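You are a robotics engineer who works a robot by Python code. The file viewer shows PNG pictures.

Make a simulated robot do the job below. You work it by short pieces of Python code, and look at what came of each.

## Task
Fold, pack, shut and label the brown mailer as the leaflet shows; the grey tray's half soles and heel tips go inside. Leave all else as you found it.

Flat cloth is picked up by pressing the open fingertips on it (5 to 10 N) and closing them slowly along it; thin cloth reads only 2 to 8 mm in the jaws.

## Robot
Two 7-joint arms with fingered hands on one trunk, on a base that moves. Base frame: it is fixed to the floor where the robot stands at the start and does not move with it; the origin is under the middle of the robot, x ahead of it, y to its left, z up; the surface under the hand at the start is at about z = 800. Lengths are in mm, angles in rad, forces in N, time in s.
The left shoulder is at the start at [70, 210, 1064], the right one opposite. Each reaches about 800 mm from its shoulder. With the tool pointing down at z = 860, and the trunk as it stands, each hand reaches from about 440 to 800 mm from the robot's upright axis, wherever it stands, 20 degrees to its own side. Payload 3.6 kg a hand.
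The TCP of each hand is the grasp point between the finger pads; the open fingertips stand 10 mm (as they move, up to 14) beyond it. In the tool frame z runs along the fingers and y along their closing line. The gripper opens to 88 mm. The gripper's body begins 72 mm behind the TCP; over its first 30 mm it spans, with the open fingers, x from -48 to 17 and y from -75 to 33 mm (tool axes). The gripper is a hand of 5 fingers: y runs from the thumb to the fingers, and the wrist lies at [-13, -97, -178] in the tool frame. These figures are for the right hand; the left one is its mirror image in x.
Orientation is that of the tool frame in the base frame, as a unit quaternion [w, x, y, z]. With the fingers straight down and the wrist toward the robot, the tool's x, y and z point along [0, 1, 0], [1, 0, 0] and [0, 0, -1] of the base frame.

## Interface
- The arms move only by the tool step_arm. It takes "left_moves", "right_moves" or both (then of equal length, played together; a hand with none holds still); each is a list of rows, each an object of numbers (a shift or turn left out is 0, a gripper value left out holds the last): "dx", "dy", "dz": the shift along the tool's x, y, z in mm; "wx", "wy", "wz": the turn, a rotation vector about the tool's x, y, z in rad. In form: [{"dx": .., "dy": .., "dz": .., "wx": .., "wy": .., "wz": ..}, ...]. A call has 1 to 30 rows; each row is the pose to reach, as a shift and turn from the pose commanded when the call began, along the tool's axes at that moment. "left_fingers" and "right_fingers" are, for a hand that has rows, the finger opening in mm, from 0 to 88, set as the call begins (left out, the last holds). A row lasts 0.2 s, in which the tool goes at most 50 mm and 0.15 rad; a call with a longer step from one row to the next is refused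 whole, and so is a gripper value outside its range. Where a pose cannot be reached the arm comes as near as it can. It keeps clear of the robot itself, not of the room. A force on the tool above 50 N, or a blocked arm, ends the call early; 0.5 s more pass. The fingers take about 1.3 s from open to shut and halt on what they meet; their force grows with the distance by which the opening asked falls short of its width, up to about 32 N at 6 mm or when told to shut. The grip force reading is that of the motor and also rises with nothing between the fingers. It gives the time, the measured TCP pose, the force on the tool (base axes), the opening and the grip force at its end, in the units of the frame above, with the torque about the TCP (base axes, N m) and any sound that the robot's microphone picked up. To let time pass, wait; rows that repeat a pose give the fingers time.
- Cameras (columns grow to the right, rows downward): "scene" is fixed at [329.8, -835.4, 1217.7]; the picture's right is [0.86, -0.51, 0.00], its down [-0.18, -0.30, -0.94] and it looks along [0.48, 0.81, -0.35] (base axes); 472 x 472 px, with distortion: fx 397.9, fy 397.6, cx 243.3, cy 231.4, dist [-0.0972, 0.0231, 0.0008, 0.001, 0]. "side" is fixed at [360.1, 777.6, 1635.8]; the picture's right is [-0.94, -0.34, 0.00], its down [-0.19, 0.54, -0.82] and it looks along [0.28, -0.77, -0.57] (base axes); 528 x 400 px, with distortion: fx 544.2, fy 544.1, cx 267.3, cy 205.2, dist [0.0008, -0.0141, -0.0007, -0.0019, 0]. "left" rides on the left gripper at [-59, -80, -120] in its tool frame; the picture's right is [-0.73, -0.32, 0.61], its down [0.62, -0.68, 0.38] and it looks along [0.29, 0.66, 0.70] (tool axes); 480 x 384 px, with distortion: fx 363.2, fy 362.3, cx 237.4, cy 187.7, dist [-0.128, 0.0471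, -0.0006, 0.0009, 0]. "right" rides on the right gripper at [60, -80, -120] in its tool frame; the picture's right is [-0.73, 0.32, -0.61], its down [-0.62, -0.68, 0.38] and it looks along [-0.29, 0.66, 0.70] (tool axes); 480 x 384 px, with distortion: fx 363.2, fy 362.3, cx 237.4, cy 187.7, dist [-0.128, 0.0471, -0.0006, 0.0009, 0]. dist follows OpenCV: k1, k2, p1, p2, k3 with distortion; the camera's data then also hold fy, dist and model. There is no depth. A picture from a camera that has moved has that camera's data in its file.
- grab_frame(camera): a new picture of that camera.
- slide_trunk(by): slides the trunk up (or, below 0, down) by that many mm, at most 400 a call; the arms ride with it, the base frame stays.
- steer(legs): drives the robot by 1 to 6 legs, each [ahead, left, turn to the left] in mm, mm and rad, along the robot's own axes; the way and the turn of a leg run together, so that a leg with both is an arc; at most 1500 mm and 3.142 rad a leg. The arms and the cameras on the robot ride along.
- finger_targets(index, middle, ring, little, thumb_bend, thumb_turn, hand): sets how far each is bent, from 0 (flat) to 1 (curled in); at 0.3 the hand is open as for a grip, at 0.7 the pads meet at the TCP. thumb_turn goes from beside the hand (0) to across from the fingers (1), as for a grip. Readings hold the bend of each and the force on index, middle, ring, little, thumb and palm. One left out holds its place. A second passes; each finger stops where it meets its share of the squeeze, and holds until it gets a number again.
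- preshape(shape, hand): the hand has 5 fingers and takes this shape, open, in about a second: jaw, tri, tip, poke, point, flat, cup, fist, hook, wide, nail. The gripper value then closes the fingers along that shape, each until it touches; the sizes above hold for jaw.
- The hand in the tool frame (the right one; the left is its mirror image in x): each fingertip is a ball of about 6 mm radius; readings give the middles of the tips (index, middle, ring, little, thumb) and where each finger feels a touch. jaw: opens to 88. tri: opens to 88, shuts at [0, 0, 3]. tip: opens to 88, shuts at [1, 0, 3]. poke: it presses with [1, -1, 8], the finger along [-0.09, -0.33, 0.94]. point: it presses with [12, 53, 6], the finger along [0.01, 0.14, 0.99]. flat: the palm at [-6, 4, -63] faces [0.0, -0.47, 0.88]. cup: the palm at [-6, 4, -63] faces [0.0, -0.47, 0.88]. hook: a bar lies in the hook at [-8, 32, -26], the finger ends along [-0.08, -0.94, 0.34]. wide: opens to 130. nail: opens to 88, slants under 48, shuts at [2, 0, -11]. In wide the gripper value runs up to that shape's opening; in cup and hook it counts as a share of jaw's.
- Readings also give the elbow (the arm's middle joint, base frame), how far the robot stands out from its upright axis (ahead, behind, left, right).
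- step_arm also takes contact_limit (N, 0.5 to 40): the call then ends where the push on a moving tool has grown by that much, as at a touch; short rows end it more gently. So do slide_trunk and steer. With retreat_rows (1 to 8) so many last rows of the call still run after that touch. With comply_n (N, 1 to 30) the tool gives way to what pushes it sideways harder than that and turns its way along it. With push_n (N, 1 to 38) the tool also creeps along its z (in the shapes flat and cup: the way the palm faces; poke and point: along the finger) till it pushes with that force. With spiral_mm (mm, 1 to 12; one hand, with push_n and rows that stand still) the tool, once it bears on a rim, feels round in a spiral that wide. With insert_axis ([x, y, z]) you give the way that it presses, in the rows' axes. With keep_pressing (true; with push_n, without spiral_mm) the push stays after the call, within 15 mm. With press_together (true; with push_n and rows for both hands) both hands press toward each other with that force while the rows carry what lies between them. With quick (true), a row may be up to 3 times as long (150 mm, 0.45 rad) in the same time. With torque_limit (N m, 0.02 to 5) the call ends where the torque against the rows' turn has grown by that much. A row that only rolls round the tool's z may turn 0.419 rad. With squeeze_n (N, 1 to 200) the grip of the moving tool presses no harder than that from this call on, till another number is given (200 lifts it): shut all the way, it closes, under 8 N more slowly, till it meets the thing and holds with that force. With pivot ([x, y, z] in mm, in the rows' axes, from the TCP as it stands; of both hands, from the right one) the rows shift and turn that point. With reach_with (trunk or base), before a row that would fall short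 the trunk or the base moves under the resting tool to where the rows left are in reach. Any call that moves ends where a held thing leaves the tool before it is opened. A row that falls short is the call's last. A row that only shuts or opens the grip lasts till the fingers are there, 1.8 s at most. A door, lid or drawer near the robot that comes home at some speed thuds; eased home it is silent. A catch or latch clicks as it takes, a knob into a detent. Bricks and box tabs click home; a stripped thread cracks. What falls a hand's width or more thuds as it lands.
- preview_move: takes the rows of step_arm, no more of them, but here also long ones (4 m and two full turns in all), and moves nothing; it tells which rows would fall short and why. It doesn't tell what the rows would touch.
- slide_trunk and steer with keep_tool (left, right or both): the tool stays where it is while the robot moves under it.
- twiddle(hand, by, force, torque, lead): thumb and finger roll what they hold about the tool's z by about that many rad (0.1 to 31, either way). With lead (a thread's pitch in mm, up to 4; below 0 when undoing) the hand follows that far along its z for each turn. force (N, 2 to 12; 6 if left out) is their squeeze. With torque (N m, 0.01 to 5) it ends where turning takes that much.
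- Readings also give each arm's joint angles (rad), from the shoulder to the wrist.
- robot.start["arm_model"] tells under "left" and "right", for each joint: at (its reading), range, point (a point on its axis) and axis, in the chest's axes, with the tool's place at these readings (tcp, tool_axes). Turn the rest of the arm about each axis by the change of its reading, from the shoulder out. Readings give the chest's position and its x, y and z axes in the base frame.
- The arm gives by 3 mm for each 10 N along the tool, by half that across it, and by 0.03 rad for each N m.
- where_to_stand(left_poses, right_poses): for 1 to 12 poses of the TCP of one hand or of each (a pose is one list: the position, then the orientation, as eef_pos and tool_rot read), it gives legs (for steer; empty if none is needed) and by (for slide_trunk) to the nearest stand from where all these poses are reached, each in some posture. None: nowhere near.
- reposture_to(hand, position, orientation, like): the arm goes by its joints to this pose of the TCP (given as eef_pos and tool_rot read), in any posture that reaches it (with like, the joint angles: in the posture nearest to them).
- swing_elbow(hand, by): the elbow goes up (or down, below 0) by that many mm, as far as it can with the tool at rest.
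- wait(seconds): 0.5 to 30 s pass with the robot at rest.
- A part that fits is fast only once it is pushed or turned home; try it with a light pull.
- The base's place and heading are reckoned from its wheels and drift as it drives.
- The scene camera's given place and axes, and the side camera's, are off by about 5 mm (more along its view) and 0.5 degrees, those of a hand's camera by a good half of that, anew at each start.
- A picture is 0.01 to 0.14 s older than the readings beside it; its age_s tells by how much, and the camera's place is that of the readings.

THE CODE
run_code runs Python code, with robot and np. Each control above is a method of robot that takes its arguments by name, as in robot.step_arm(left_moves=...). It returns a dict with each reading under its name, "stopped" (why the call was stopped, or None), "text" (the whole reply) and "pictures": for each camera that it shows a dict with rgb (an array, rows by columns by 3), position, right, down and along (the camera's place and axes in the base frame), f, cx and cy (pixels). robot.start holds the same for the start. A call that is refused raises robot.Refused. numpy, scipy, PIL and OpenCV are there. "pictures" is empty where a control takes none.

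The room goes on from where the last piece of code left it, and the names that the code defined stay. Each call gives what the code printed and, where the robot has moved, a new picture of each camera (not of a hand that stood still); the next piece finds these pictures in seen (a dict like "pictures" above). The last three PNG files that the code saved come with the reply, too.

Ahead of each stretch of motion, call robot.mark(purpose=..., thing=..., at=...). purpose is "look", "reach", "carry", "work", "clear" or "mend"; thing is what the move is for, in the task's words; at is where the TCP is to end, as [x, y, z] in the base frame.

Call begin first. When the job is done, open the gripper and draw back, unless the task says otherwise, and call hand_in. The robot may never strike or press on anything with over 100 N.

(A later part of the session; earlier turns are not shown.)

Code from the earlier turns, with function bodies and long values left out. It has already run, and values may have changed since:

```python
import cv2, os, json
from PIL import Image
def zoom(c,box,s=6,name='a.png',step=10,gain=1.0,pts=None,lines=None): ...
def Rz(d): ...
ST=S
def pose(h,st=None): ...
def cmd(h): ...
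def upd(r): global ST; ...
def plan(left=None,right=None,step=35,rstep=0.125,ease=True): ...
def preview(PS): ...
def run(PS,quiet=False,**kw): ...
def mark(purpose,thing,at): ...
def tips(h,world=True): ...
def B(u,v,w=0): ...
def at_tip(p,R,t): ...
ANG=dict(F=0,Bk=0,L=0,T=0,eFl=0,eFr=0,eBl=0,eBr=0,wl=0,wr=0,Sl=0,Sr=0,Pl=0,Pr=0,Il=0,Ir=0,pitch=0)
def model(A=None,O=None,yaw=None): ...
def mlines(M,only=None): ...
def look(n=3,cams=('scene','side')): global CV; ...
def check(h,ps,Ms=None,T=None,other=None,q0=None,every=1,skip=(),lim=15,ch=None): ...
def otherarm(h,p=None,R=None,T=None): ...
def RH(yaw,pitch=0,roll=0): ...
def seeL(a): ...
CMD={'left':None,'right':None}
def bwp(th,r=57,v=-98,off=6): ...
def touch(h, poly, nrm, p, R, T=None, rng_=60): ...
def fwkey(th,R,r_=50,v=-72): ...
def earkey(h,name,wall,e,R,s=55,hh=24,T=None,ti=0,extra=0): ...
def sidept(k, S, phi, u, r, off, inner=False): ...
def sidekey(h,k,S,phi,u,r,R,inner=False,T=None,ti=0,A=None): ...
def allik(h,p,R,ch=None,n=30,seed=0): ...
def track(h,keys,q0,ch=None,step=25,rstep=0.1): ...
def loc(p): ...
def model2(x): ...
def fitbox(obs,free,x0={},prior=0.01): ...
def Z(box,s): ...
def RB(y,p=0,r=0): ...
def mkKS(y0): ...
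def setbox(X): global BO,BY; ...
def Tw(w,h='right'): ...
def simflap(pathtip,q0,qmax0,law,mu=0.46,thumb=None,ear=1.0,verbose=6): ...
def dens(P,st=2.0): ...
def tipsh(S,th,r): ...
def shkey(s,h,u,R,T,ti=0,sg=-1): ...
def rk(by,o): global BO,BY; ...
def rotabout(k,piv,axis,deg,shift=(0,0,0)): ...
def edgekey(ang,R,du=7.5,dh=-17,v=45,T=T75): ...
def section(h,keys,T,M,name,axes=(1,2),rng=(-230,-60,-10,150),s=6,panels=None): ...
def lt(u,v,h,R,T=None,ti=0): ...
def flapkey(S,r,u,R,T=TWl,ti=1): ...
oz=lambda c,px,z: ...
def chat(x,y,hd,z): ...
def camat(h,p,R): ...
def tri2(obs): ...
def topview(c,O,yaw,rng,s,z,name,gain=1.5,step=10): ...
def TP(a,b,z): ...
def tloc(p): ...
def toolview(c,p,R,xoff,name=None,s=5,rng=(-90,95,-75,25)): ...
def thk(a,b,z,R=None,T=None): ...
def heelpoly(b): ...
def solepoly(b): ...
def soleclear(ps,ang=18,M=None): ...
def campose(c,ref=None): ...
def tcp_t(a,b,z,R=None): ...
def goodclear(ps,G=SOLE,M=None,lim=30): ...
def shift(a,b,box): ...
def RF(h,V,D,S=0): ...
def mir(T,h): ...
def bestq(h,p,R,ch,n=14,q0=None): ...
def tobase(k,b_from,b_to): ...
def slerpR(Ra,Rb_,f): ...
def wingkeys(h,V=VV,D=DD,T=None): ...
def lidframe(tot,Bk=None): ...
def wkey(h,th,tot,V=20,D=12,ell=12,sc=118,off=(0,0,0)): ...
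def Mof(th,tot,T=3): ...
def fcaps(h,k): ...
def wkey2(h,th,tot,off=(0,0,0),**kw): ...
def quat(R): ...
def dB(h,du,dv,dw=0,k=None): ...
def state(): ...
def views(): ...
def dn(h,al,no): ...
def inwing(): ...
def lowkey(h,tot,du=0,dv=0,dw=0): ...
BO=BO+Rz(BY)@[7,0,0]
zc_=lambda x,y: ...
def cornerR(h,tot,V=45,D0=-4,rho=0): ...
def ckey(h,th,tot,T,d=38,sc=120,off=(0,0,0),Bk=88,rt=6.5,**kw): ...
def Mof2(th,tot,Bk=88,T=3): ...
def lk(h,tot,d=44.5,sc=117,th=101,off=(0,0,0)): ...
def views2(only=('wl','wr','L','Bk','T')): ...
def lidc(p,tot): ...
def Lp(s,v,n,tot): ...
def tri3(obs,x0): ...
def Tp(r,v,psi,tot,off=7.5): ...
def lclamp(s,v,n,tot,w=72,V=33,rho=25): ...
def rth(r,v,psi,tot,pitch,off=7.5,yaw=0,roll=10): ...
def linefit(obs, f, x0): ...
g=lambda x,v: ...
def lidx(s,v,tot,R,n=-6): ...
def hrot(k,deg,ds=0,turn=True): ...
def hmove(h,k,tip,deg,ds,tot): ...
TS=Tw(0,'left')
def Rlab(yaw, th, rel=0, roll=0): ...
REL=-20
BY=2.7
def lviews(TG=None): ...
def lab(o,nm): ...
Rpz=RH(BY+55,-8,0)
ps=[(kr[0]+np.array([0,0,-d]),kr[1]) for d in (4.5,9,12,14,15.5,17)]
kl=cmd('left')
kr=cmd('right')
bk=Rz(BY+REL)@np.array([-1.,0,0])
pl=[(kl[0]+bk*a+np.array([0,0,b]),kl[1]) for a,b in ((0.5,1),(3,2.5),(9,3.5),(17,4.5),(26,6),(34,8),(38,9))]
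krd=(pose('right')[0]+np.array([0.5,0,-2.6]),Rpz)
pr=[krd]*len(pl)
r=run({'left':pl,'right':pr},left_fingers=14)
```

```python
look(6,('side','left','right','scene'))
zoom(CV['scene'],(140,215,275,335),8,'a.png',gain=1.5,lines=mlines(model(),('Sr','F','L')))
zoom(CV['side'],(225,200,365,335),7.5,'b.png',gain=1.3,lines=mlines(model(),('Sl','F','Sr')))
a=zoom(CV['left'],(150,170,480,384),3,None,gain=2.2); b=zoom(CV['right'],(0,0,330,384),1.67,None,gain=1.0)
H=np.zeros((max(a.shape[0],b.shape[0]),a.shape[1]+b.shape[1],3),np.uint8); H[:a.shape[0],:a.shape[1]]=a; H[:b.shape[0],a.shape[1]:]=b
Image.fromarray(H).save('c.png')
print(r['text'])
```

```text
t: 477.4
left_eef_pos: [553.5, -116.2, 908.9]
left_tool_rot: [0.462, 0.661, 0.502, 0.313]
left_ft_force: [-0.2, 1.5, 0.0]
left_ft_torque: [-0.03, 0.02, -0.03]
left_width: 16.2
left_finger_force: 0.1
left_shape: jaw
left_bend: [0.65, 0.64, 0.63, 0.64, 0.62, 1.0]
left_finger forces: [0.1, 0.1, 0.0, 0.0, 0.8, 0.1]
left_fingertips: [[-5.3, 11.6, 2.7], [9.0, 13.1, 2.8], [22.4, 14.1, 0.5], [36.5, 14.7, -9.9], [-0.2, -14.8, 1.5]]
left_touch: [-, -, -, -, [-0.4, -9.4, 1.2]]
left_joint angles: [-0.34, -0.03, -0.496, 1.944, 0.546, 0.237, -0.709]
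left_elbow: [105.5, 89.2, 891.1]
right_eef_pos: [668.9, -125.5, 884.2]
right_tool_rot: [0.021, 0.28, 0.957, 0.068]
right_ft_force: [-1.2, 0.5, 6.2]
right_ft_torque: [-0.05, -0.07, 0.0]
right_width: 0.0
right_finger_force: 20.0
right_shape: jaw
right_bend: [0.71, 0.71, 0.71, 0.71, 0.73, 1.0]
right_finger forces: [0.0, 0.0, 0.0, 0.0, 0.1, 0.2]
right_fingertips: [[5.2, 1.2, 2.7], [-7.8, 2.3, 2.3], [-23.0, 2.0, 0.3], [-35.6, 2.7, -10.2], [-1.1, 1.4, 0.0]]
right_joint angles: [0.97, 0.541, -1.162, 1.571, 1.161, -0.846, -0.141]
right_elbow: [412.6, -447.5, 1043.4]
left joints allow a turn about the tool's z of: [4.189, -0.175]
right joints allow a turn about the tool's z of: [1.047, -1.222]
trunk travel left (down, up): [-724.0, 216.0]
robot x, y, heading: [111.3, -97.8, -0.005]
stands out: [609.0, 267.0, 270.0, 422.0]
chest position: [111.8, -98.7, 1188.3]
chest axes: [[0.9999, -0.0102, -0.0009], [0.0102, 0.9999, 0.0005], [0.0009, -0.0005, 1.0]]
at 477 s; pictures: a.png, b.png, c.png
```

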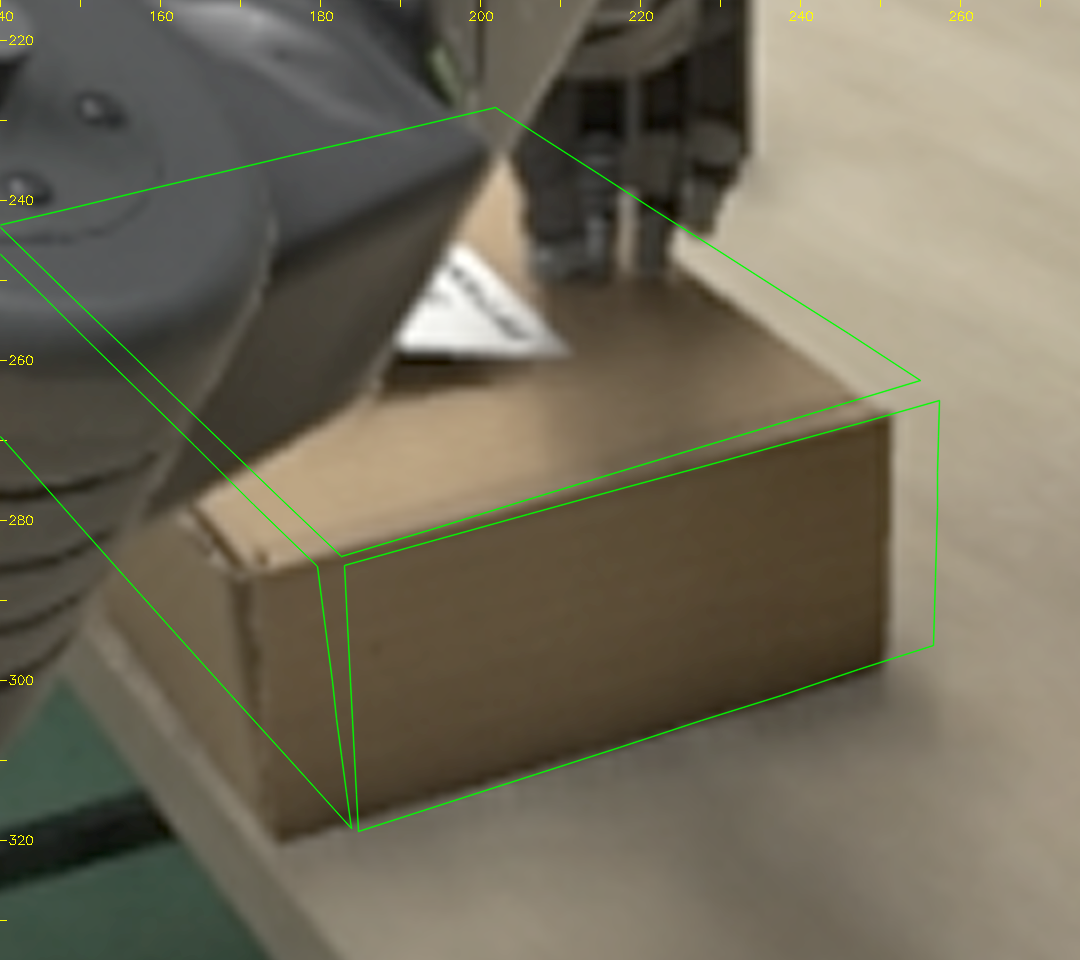

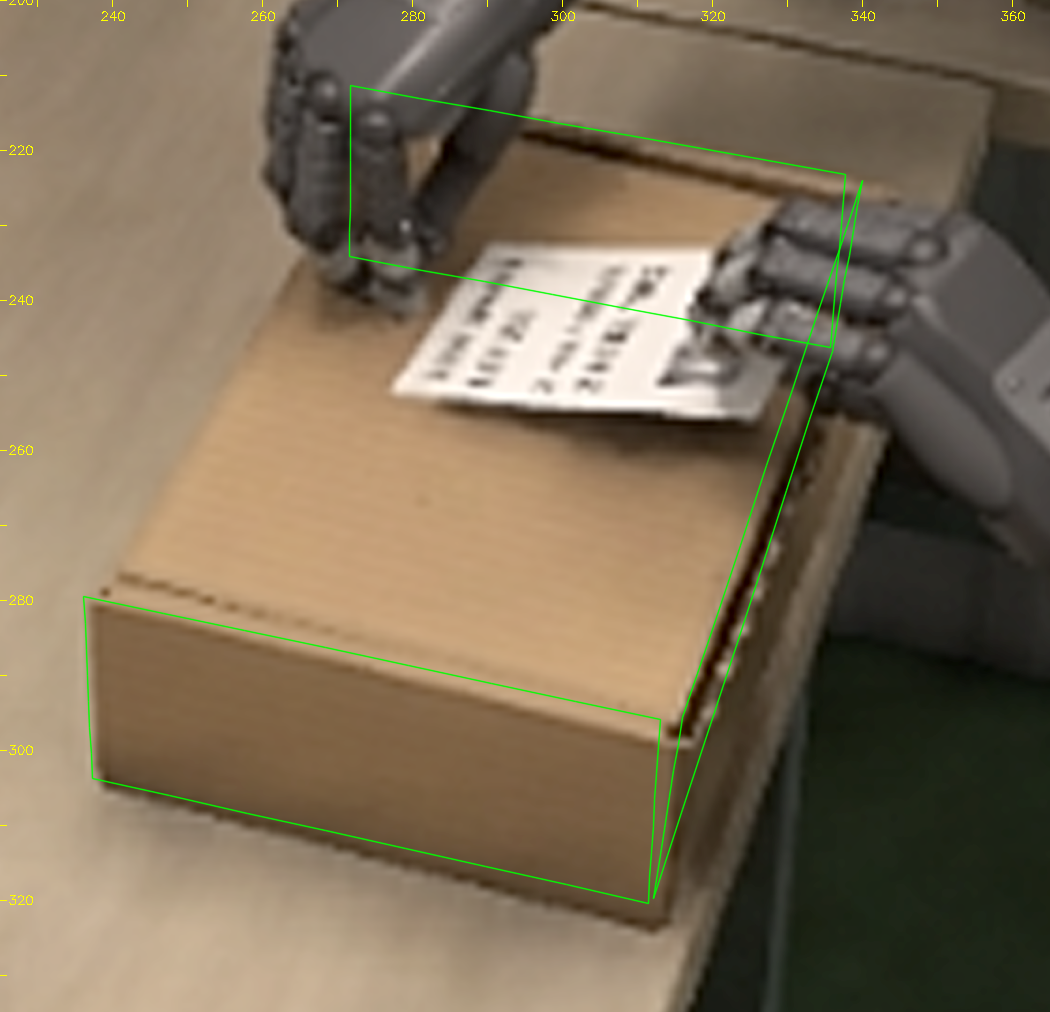

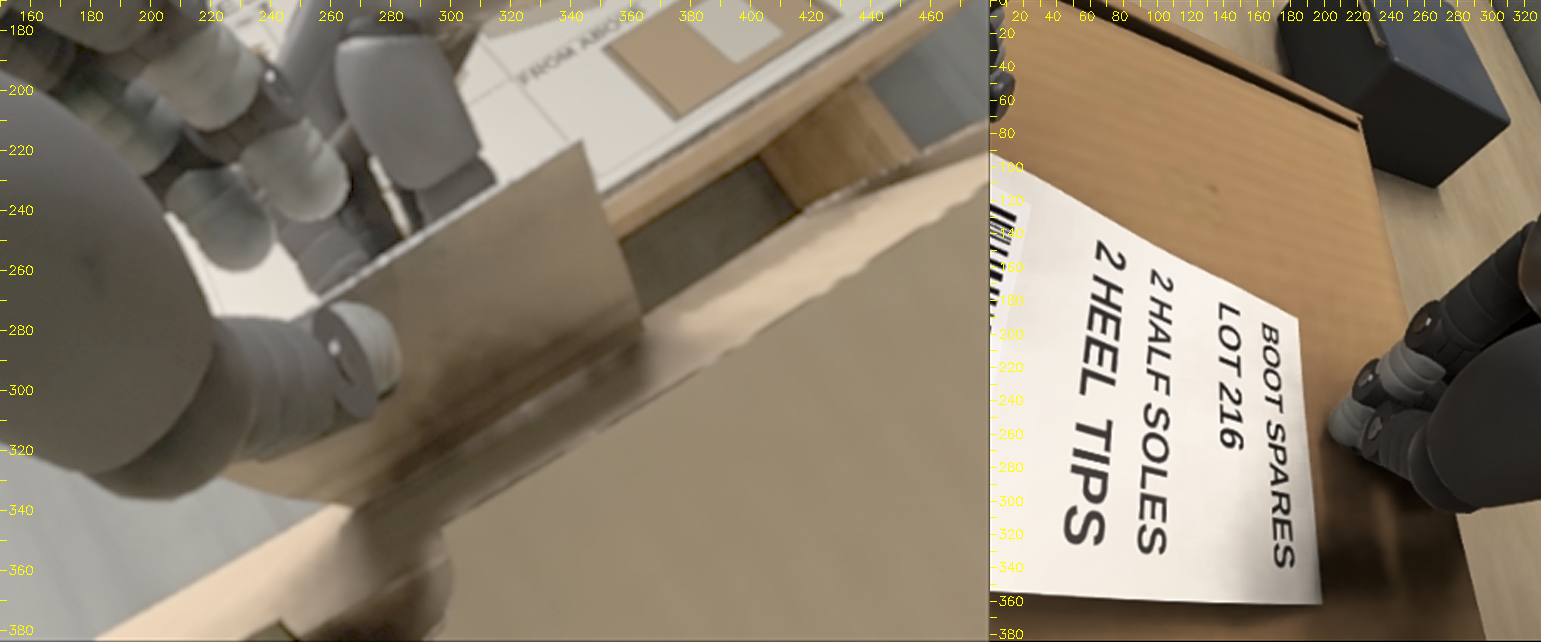

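```python
BO_old,BY_old=BO.copy(),BY
obs=[('scene','F',2,(169.5,287)),('scene','F',3,(174.5,320)),('scene','Bk',3,(250.5,298.5)),('scene','Bk',2,(251.3,266.7)),('side','Bk',0,(238.5,305)),('side','Bk',1,(237.3,280)),('side','F',0,(314,324.3)),('side','F',1,(317.3,299)),('right','Bk',1,(222.5,70.5))]
X=fitbox(obs,['x','y','yaw','F','Bk'],prior=0.05)
X2=fitbox(obs,['x','y','z','yaw','F','pitch'],prior=0.05)
def ray(c,px):
    K=np.array([[c['f'],0,c['cx']],[0,c.get('fy',c['f']),c['cy']],[0,0,1.]]); n=cv2.undistortPoints(np.array([[px]],float),K,np.array(c['dist'],float))[0,0]
    d=np.array(c['along'])+n[0]*np.array(c['right'])+n[1]*np.array(c['down']); return np.array(c['position'],float),d/np.linalg.norm(d)
p,R=pose('left'); out=[]
for px in [(283,293),(272,309),(255,317),(236,324),(222,331),(205,336),(185,333),(165,324),(140,313)]:
    o,d=ray(CV['left'],px); ot,dt=R.T@(o-p),R.T@d; q=ot+dt*(0-ot[0])/dt[0]; out.append(q)
print(np.round(out,1).tolist())
for i in (0,1,2,3,4):
    k=pl[i]; print(i,[ (Rz(-BY_old)@(k[0]+k[1]@q-BO_old)).round(0).tolist() for q in out[1:7]])
```

```text
{'x': 540.3, 'y': -104.5, 'yaw': 0.2, 'F': 86.0, 'Bk': 88.7}
[[0.1, -0.8], [-0.1, -1.1], [-0.6, -1.5], [-0.1, -1.1], [0.8, -1.3], [0.2, -1.1], [-0.4, -1.3], [0.3, -0.1], [0.1, -0.3]]
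{'x': 541.0, 'y': -104.2, 'z': 801.1, 'yaw': 0.2, 'F': 85.3, 'pitch': -0.4}
[[0.2, 0.0], [0.2, -0.4], [-0.4, -0.4], [-0.2, 0.1], [0.4, -0.3], [0.2, 0.0], [-0.9, -0.7], [0.1, 0.6], [-0.8, 0.6]]
[[0.0, -14.4, 13.5], [0.0, -24.5, -2.3], [0.0, -29.9, -16.6], [0.0, -34.0, -29.2], [0.0, -37.3, -37.4], [-0.0, -39.6, -45.5], [0.0, -39.6, -52.9], [0.0, -38.0, -59.1], [0.0, -36.2, -66.3]]
0 [[28.0, -16.0, 77.0], [14.0, -10.0, 78.0], [1.0, -6.0, 79.0], [-7.0, -3.0, 79.0], [-15.0, 0.0, 80.0], [-21.0, 3.0, 83.0]]
1 [[26.0, -15.0, 79.0], [12.0, -9.0, 79.0], [-1.0, -5.0, 80.0], [-9.0, -2.0, 80.0], [-17.0, 1.0, 81.0], [-23.0, 4.0, 84.0]]
2 [[20.0, -13.0, 80.0], [6.0, -7.0, 80.0], [-7.0, -3.0, 81.0], [-15.0, 0.0, 81.0], [-23.0, 3.0, 82.0], [-29.0, 6.0, 85.0]]
3 [[13.0, -10.0, 81.0], [-2.0, -5.0, 81.0], [-14.0, -0.0, 82.0], [-22.0, 3.0, 82.0], [-30.0, 6.0, 83.0], [-36.0, 9.0, 86.0]]
4 [[4.0, -7.0, 82.0], [-10.0, -2.0, 83.0], [-22.0, 3.0, 84.0], [-31.0, 6.0, 84.0], [-39.0, 9.0, 85.0], [-45.0, 12.0, 88.0]]
at 477 s; pictures: none, as the robot has not moved
```

```python
X['Bk']=89.5; setbox(X); ANG['L']=180-89.5
FR=lab([('right',(198.5,361.5)),('scene',(211.5,259.3)),('side',(290,232.5)),('left',(363,279))],'FR')
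FL=lab([('right',(184,190.5)),('side',(277,252))],'FL')
def onplane(c,px,w):
    o,d=ray(CV[c],px); return loc(o+d*(BO[2]+w-o[2])/d[2]).round(1)
for w in (71,73): print(w,onplane('right',(198.5,361.5),w),onplane('right',(184,190.5),w),onplane('side',(290,232.5),w),onplane('side',(277,252),w))
for w in (95,100): print(w,onplane('left',(343.5,216.5),w),onplane('side',(325.5,256),w))
print([loc(p).round(1).tolist() for p in tips('left')]); print([loc(p).round(1).tolist() for p in tips('right')])
r=upd(robot.wait(seconds=1.0)); print({k:v for k,v in r.items() if 'force' in k or 'touch' in k})
zoom(CV['left'],(330,190,480,330),7,'a.png',gain=1.8,lines=mlines(model(),('L','F')))
```

```text
FR [110.9 -59.8  70.9] [-0.1 -1.3  0.6 -0.1 -0.  -0.   2.2 -1. ]
FL [116.8  14.8  70.1] [-0. -0. -0. -0.]
71 [110.7 -60.3  71. ] [116.1  14.1  71. ] [110.8 -59.5  71. ] [116.3  15.9  71. ]
73 [109.3 -60.4  73. ] [114.5  12.7  73. ] [110. -57.  73.] [115.6  18.2  73. ]
95 [-35.7 -43.7  95. ] [ 7.5 21.6 95. ]
100 [  7.  -51.6 100. ] [  6.3  27.5 100. ]
[[18.3, -18.4, 115.9], [23.3, -4.9, 116.5], [25.7, 8.4, 117.6], [21.1, 24.9, 121.4], [8.9, -11.3, 91.7]]
[[125.0, -17.4, 78.7], [136.5, -23.6, 79.3], [149.0, -32.3, 81.2], [159.1, -39.8, 91.8], [130.2, -21.0, 81.4]]
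{'left_ft_force': [-0.4, -0.6, 0.0], 'left_mean force': [-0.14, -0.03, 0.22], 'left_finger_force': 0.0, 'left_finger forces': [0.0, 0.1, 0.0, 0.0, 0.7, 0.1], 'left_touch': [None, None, None, None, [0.0, -7.8, 2.3]], 'right_ft_force': [-0.7, 0.6, 5.6], 'right_mean force': [-0.85, 0.47, 6.48], 'right_finger_force': 20.2, 'right_finger forces': [0.0, 0.0, 0.0, 0.0, 0.0, 0.0]}
at 478 s; pictures: scene, left, side, a.png
```

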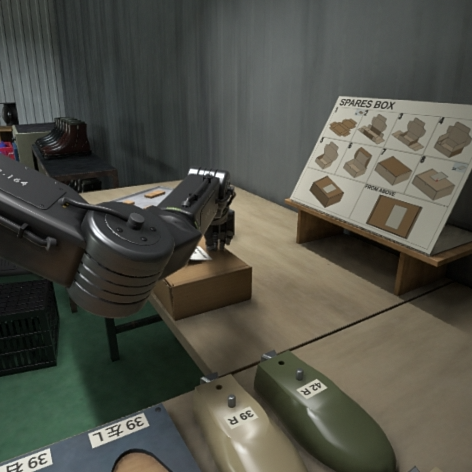

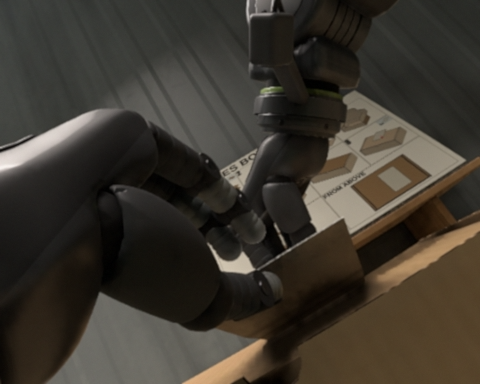

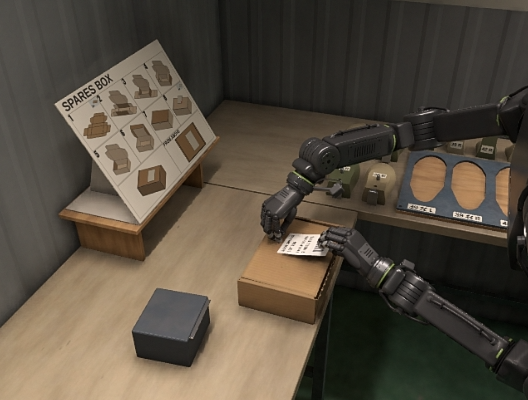

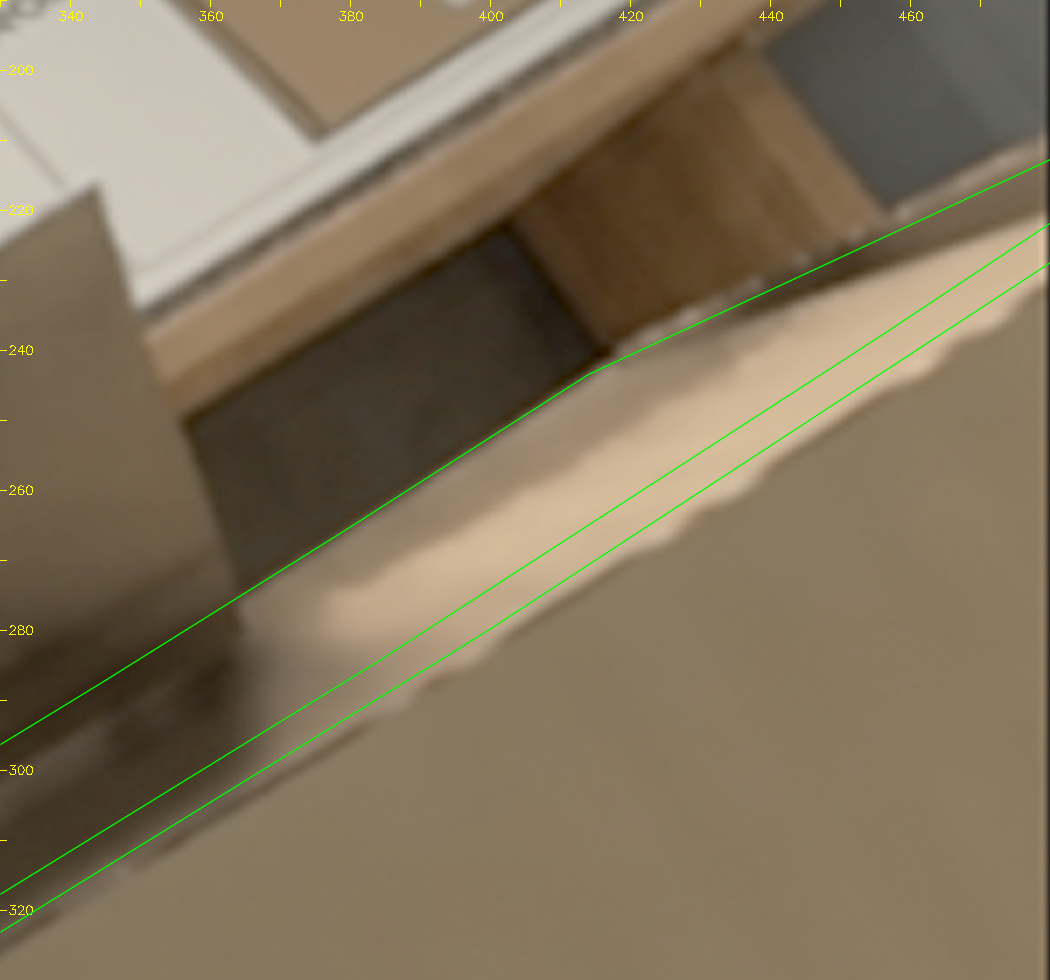

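```python
kl=cmd('left'); Rn=kl[1]; pp=kl[0]+Rn@np.array([0,0,3]); print(loc(pp).round(1))
mark('mend','label (take it up again)',B(34,-13,148))
ST['left_touch']=[None]*5
k1=(kl[0]+Rz(BY)@np.array([-1.5,0,-5]),Rn)
r=run({'left':[(kl[0]+(k1[0]-kl[0])*0.6,Rn),k1,k1]},left_fingers=0,squeeze_n=8); state(); print(np.round(ST['left_fingertips'],1).tolist())
REL2=-13.2
if ST['left_finger forces'][4]>2.5:
    keys=[(14.5,104,21,0),(18,112,18.5,0),(23,121,15.5,0),(27,130,13,0.1),(30,139,11,0.4),(32,146,10,0.8),(33,149,10,1)]
    pl=[at_tip(B(u,-13,w),slerpR(Rlab(2.7,t,REL,roll=5),Rlab(BY,t,REL2,roll=5),a),[0,0,3]) for u,w,t,a in keys]
    ST['left_touch']=[None]*5
    r=run({'left':pl},contact_limit=5); state()
lviews(); zoom(CV['right'],(0,0,340,384),2.5,'b.png',gain=1.0)
```

```text
[ 17.6 -13.8 106. ]
t 479.5 stopped None [] {'left_touch': [[-4.1, 0.6, 1.5], [10.0, -0.3, 0.8], None, None, [-0.1, -1.0, 0.9]], "left joints allow a turn about the tool's z of": [4.189, -0.175]}
  left [552.6, -116.3, 904.7] F [0.4, -0.7, -0.1] w 5.7 ff [2.4, 1.0, 0.1, 0.0, 2.5, 0.0]  err [-1.2  1.  -0.4] 0.3deg q [-0.34, -0.02, -0.5, 1.94, 0.55, 0.26, -0.7]
left F [ 0.4 -0.7 -0.1] touch [[13.0, -16.0, 102.0], [16.0, -3.0, 101.0], None, None, [13.0, -12.0, 100.0]] mid [ 18.6  -3.9 105. ]
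right F [0.1 0.3 6.3] touch [None, None, None, None, None] mid [136.6 -23.6  79.3]
[[-3.8, 4.1, 1.9], [9.3, 4.8, 1.9], [23.8, 0.9, 0.0], [36.5, 2.9, -10.3], [0.1, -5.5, 0.8]]
at 480 s; pictures: scene, left, side, a.png, c.png, b.png
```

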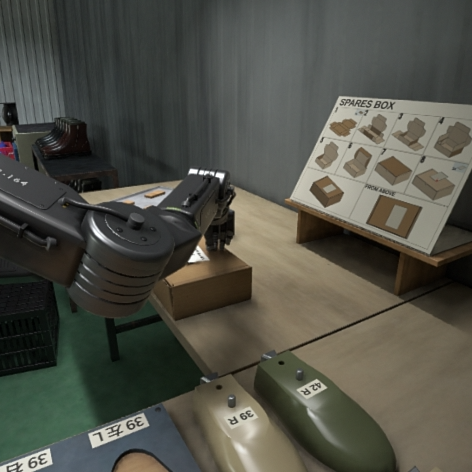

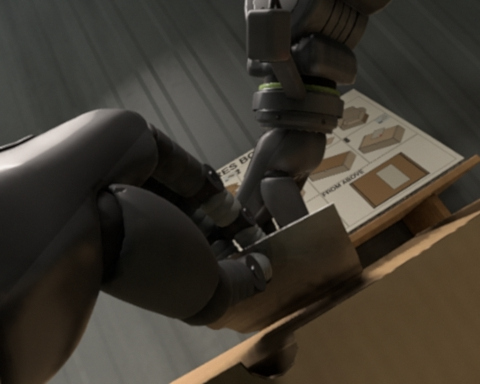

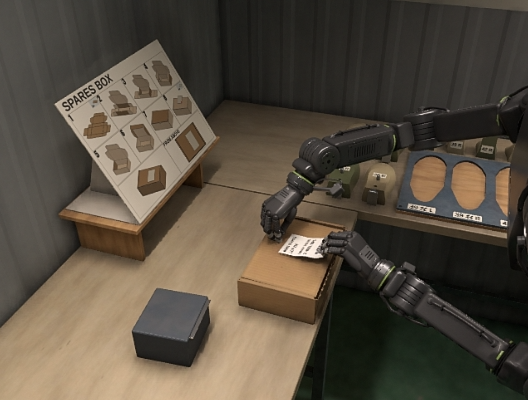

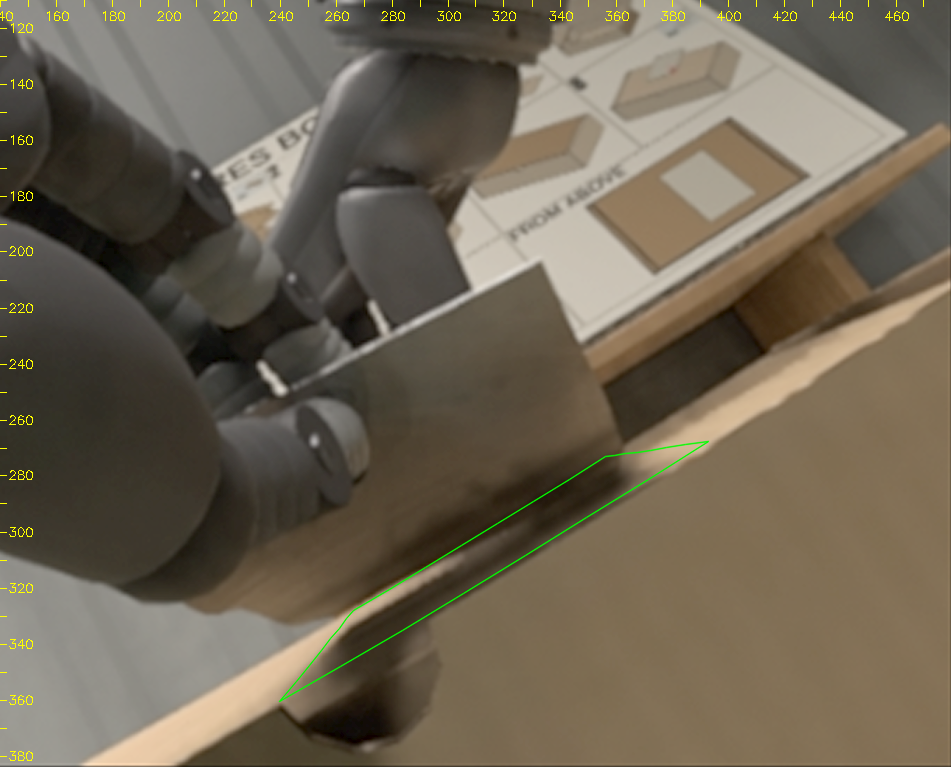

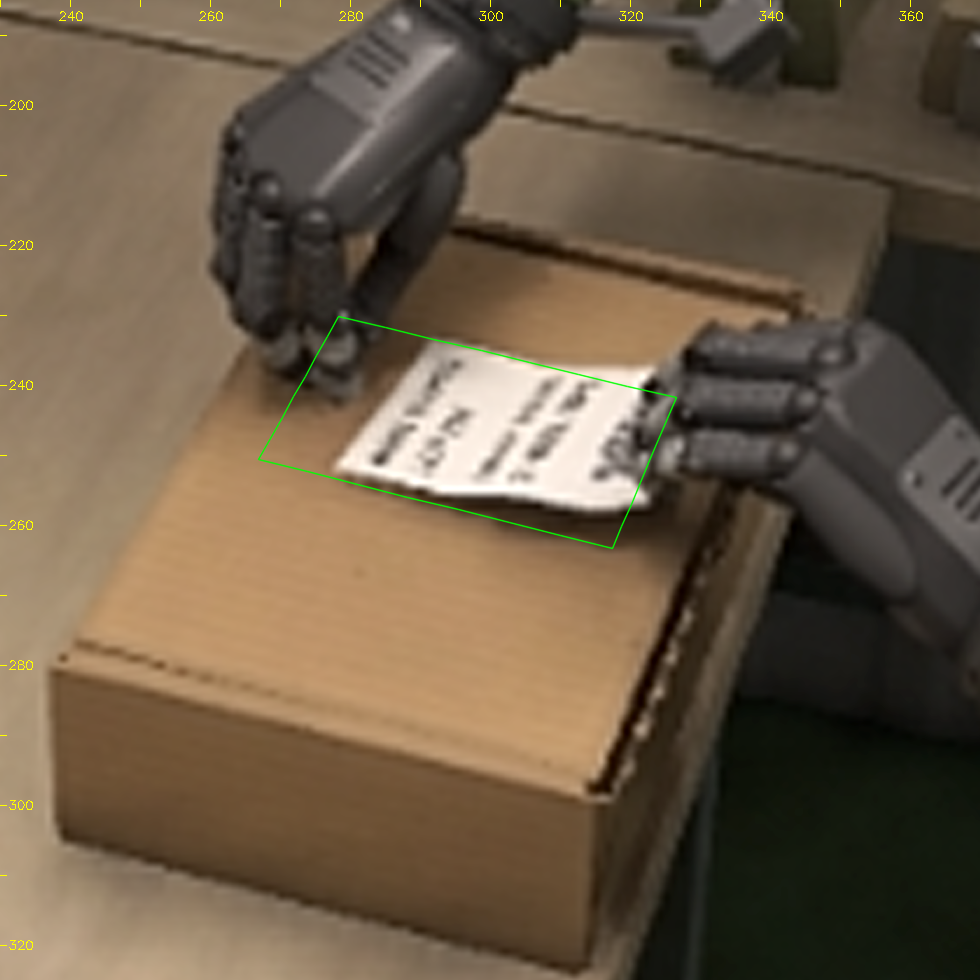

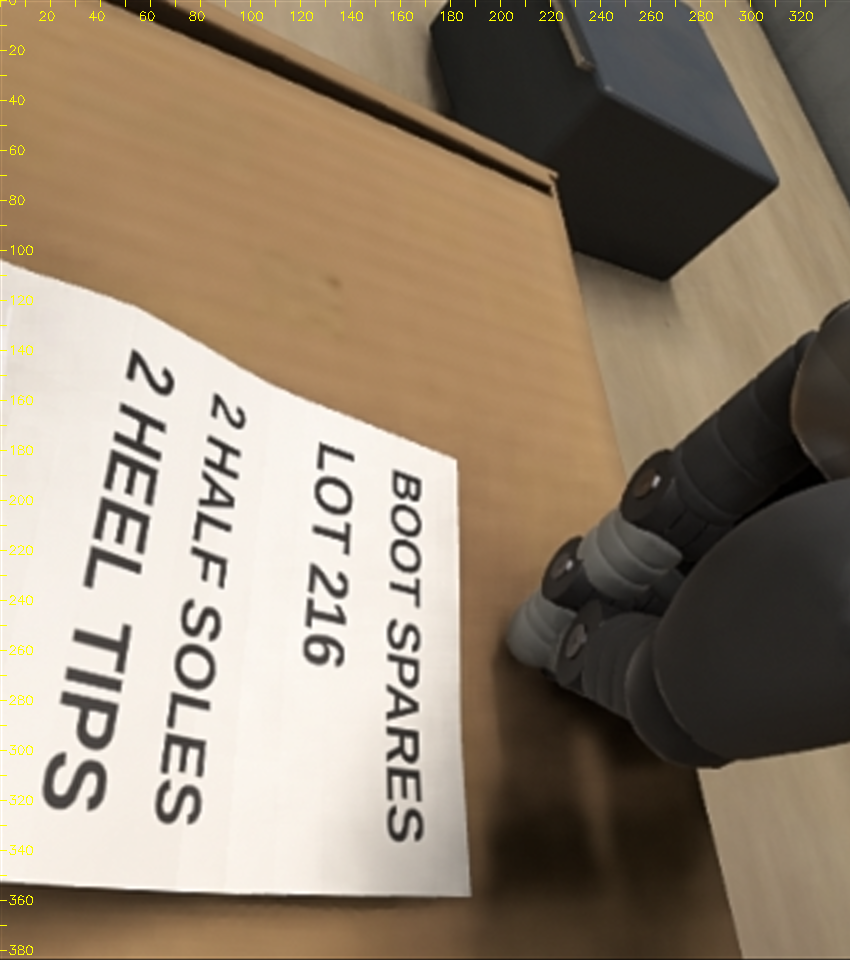

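```python
a,b=onplane('right',(188,358.5),71),onplane('right',(182.3,183.7),71); yw=-np.degrees(np.arctan2(b[0]-a[0],b[1]-a[1])); print(a,b,yw)
REL2=REL+2.7-(BY+yw); print(REL2)
keys=[(17.5,105,21,0),(20,113,18.5,0),(24,121,15.5,0),(28,129,13,0.15),(33,135,11,0.45),(38,138,10,0.8),(41,139,10,1)]
pl=[at_tip(B(u,-13.5-3*a_,w),slerpR(Rlab(2.7,t,REL,roll=5),Rlab(BY,t,REL2,roll=5),a_),[0,0,3]) for u,w,t,a_ in keys]
mark('mend','label (take it up again)',pl[-1][0])
ST['left_touch']=[None]*5
r=run({'left':pl},contact_limit=5); state()
lviews(); zoom(CV['right'],(0,0,340,384),2.5,'b.png',gain=1.0)
```

```text
[106.4 -58.7  71. ] [115.7  17.8  71. ] -6.931356798315826
-10.611802104354538
t 481.9 stopped None [] {'left_touch': [[-5.2, -1.0, 1.5], [10.4, -1.1, 1.7], None, None, [-0.1, -0.9, 2.7]], "left joints allow a turn about the tool's z of": [2.618, -0.175]}
  left [576.8, -119.8, 942.3] F [0.1, 0.0, -0.2] w 3.8 ff [2.8, 1.3, 0.0, 0.0, 3.5, 0.0]  err [-1.6  0.5 -0.3] 0.3deg q [-0.22, -0.04, -0.55, 1.83, 0.48, 0.48, -0.78]
left F [ 0.1 -0.  -0.2] touch [[37.0, -21.0, 138.0], [40.0, -5.0, 138.0], None, None, [39.0, -16.0, 138.0]] mid [ 42.1  -6.1 142.5]
right F [-0.2  0.1  6.4] touch [None, None, None, None, None] mid [136.6 -23.6  79.3]
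at 482 s; pictures: scene, left, side, a.png, c.png, b.png
```

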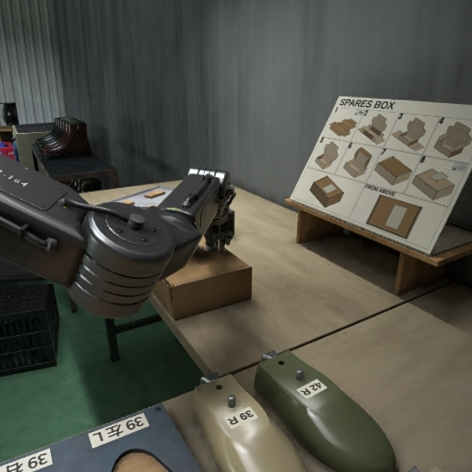

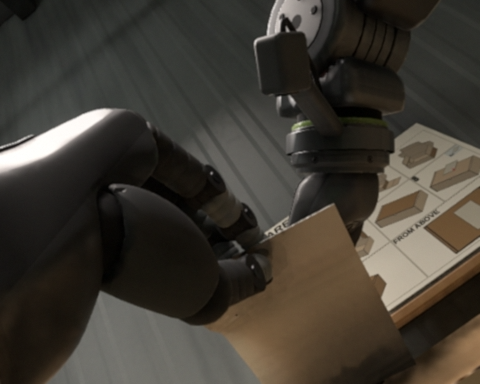

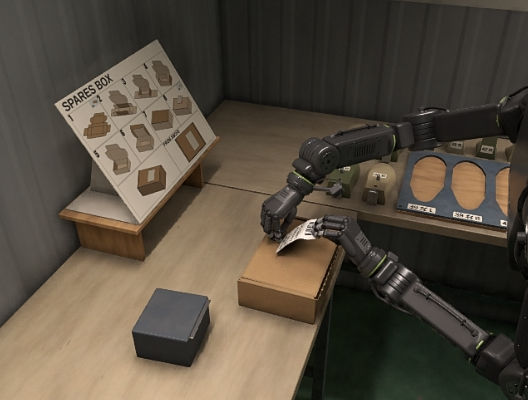

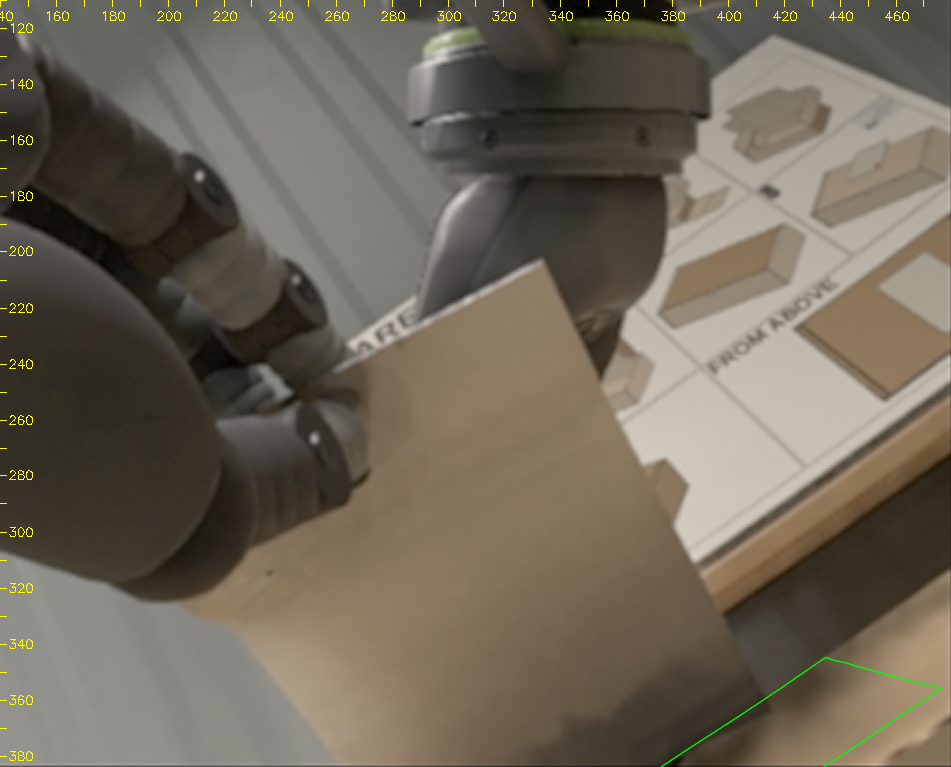

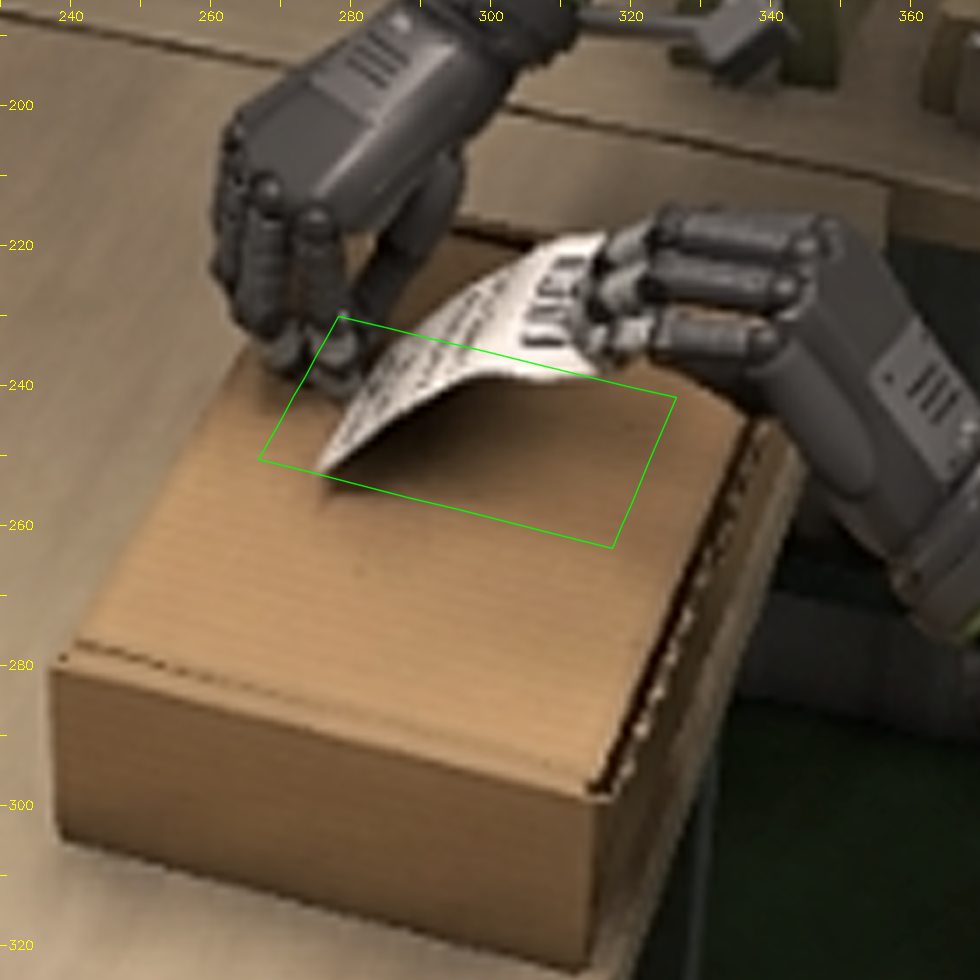

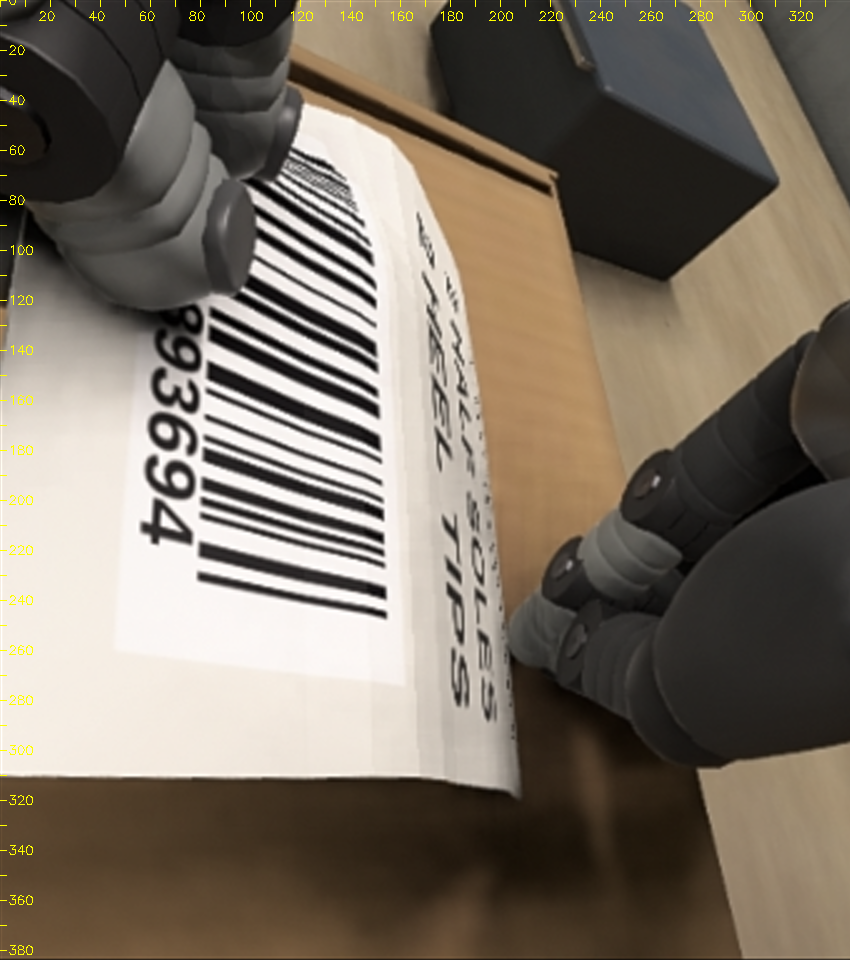

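```python
T34=Tw(34,'right'); Rpin=RH(BY+82,0,0)
kpin=at_tip(B(120,-20,78),Rpin,[-2,0,3]); print([loc(kpin[0]+Rpin@t).round(0).tolist() for t in T34])
kr=cmd('right'); khov=at_tip(B(140,-62,122),RH(BY+76,-3,0),[-2,0,3])
KR=[(pose('right')[0]+Rz(BY)@np.array([7,-3,12]),kr[1]),khov]
PS=plan(right=KR,step=22)
OLp=otherarm('left',*at_tip(B(42,-20,97),Rlab(BY,22,REL2,roll=5),[0,0,3]),TS)
q=check('right',PS['right'],None,T34,other=otherarm('left'),lim=30)
q=check('right',[kpin],None,T34,other=OLp,lim=40,q0=q); print(q.round(2))
preview({'right':PS['right']+[kpin]})
```

```text
[[116.0, 4.0, 78.0], [130.0, 2.0, 78.0], [144.0, -0.0, 81.0], [157.0, 0.0, 91.0], [115.0, -43.0, 78.0]]
0 [ 673. -127.  889.] ik 0/0 m0.55 j6 [(2.5, 'L', 'f4_5'), (12.0, 'Bk', 'f2_5')]
1 [ 677. -132.  906.] ik 0/0 m0.50 j6 [(19.7, 'L', 'f4_5'), (26.4, 'Bk', 'f1_5')]
2 [ 678. -142.  919.] ik 0/0 m0.42 j6 []
3 [ 679. -157.  927.] ik 0/0 m0.34 j6 []
4 [ 679. -166.  928.] ik 0/0 m0.29 j6 []
0 [ 658. -124.  884.] ik 0/0 m0.31 j6 [(0.6, 'L', 'f0_5'), (14.7, 'Bk', 'f3_5')]
[ 1.1  0.4 -1.2  1.4  1.5 -1.1 -0.7]
6 rows; every row is in reach
right fingertips at the last pose, as now bent (base frame): [[654.0, -123.0, 880.0], [668.0, -123.0, 880.0], [682.0, -125.0, 883.0], [696.0, -125.0, 893.0], [661.0, -123.0, 883.0]]
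at 482 s; pictures: scene, side
```

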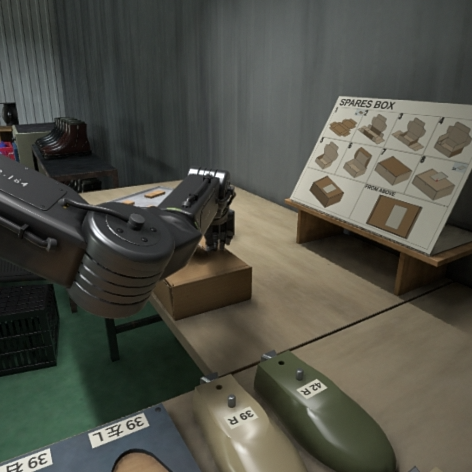

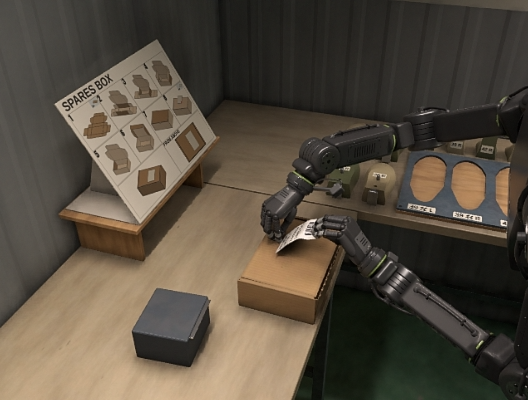

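```python
mark('mend','label (make room for it)',khov[0])
CMD['right']=None; PS=plan(right=KR,step=22)
for h in ('left','right'): ST[h+'_touch']=[None]*5
r=run(PS); state()
lviews(); zoom(CV['right'],(0,0,340,384),2.5,'b.png',gain=1.0)
```

```text
t 483.6 stopped None [] {'left_touch': [[-5.4, -1.7, 0.7], [10.0, -0.6, 1.8], None, None, [0.0, -0.9, 2.5]], "right joints allow a turn about the tool's z of": [2.793, -0.698]}
  right [679.5, -166.5, 925.6] F [0.5, 0.1, 0.2] w 0.0 ff [0.1, 0.0, 0.1, 0.1, 0.0, 0.0]  err [ 0.9 -0.9 -2.4] 0.3deg q [1.1, 0.54, -1.11, 1.4, 1.56, -1.13, -0.67]
left F [ 0.2 -0.  -0.4] touch [[36.0, -21.0, 137.0], [40.0, -6.0, 139.0], None, None, [39.0, -16.0, 138.0]] mid [ 42.6  -6.1 142.3]
right F [0.5 0.1 0.2] touch [None, None, None, None, None] mid [147.5 -61.4 118.4]
at 484 s; pictures: scene, right, side, a.png, c.png, b.png
```

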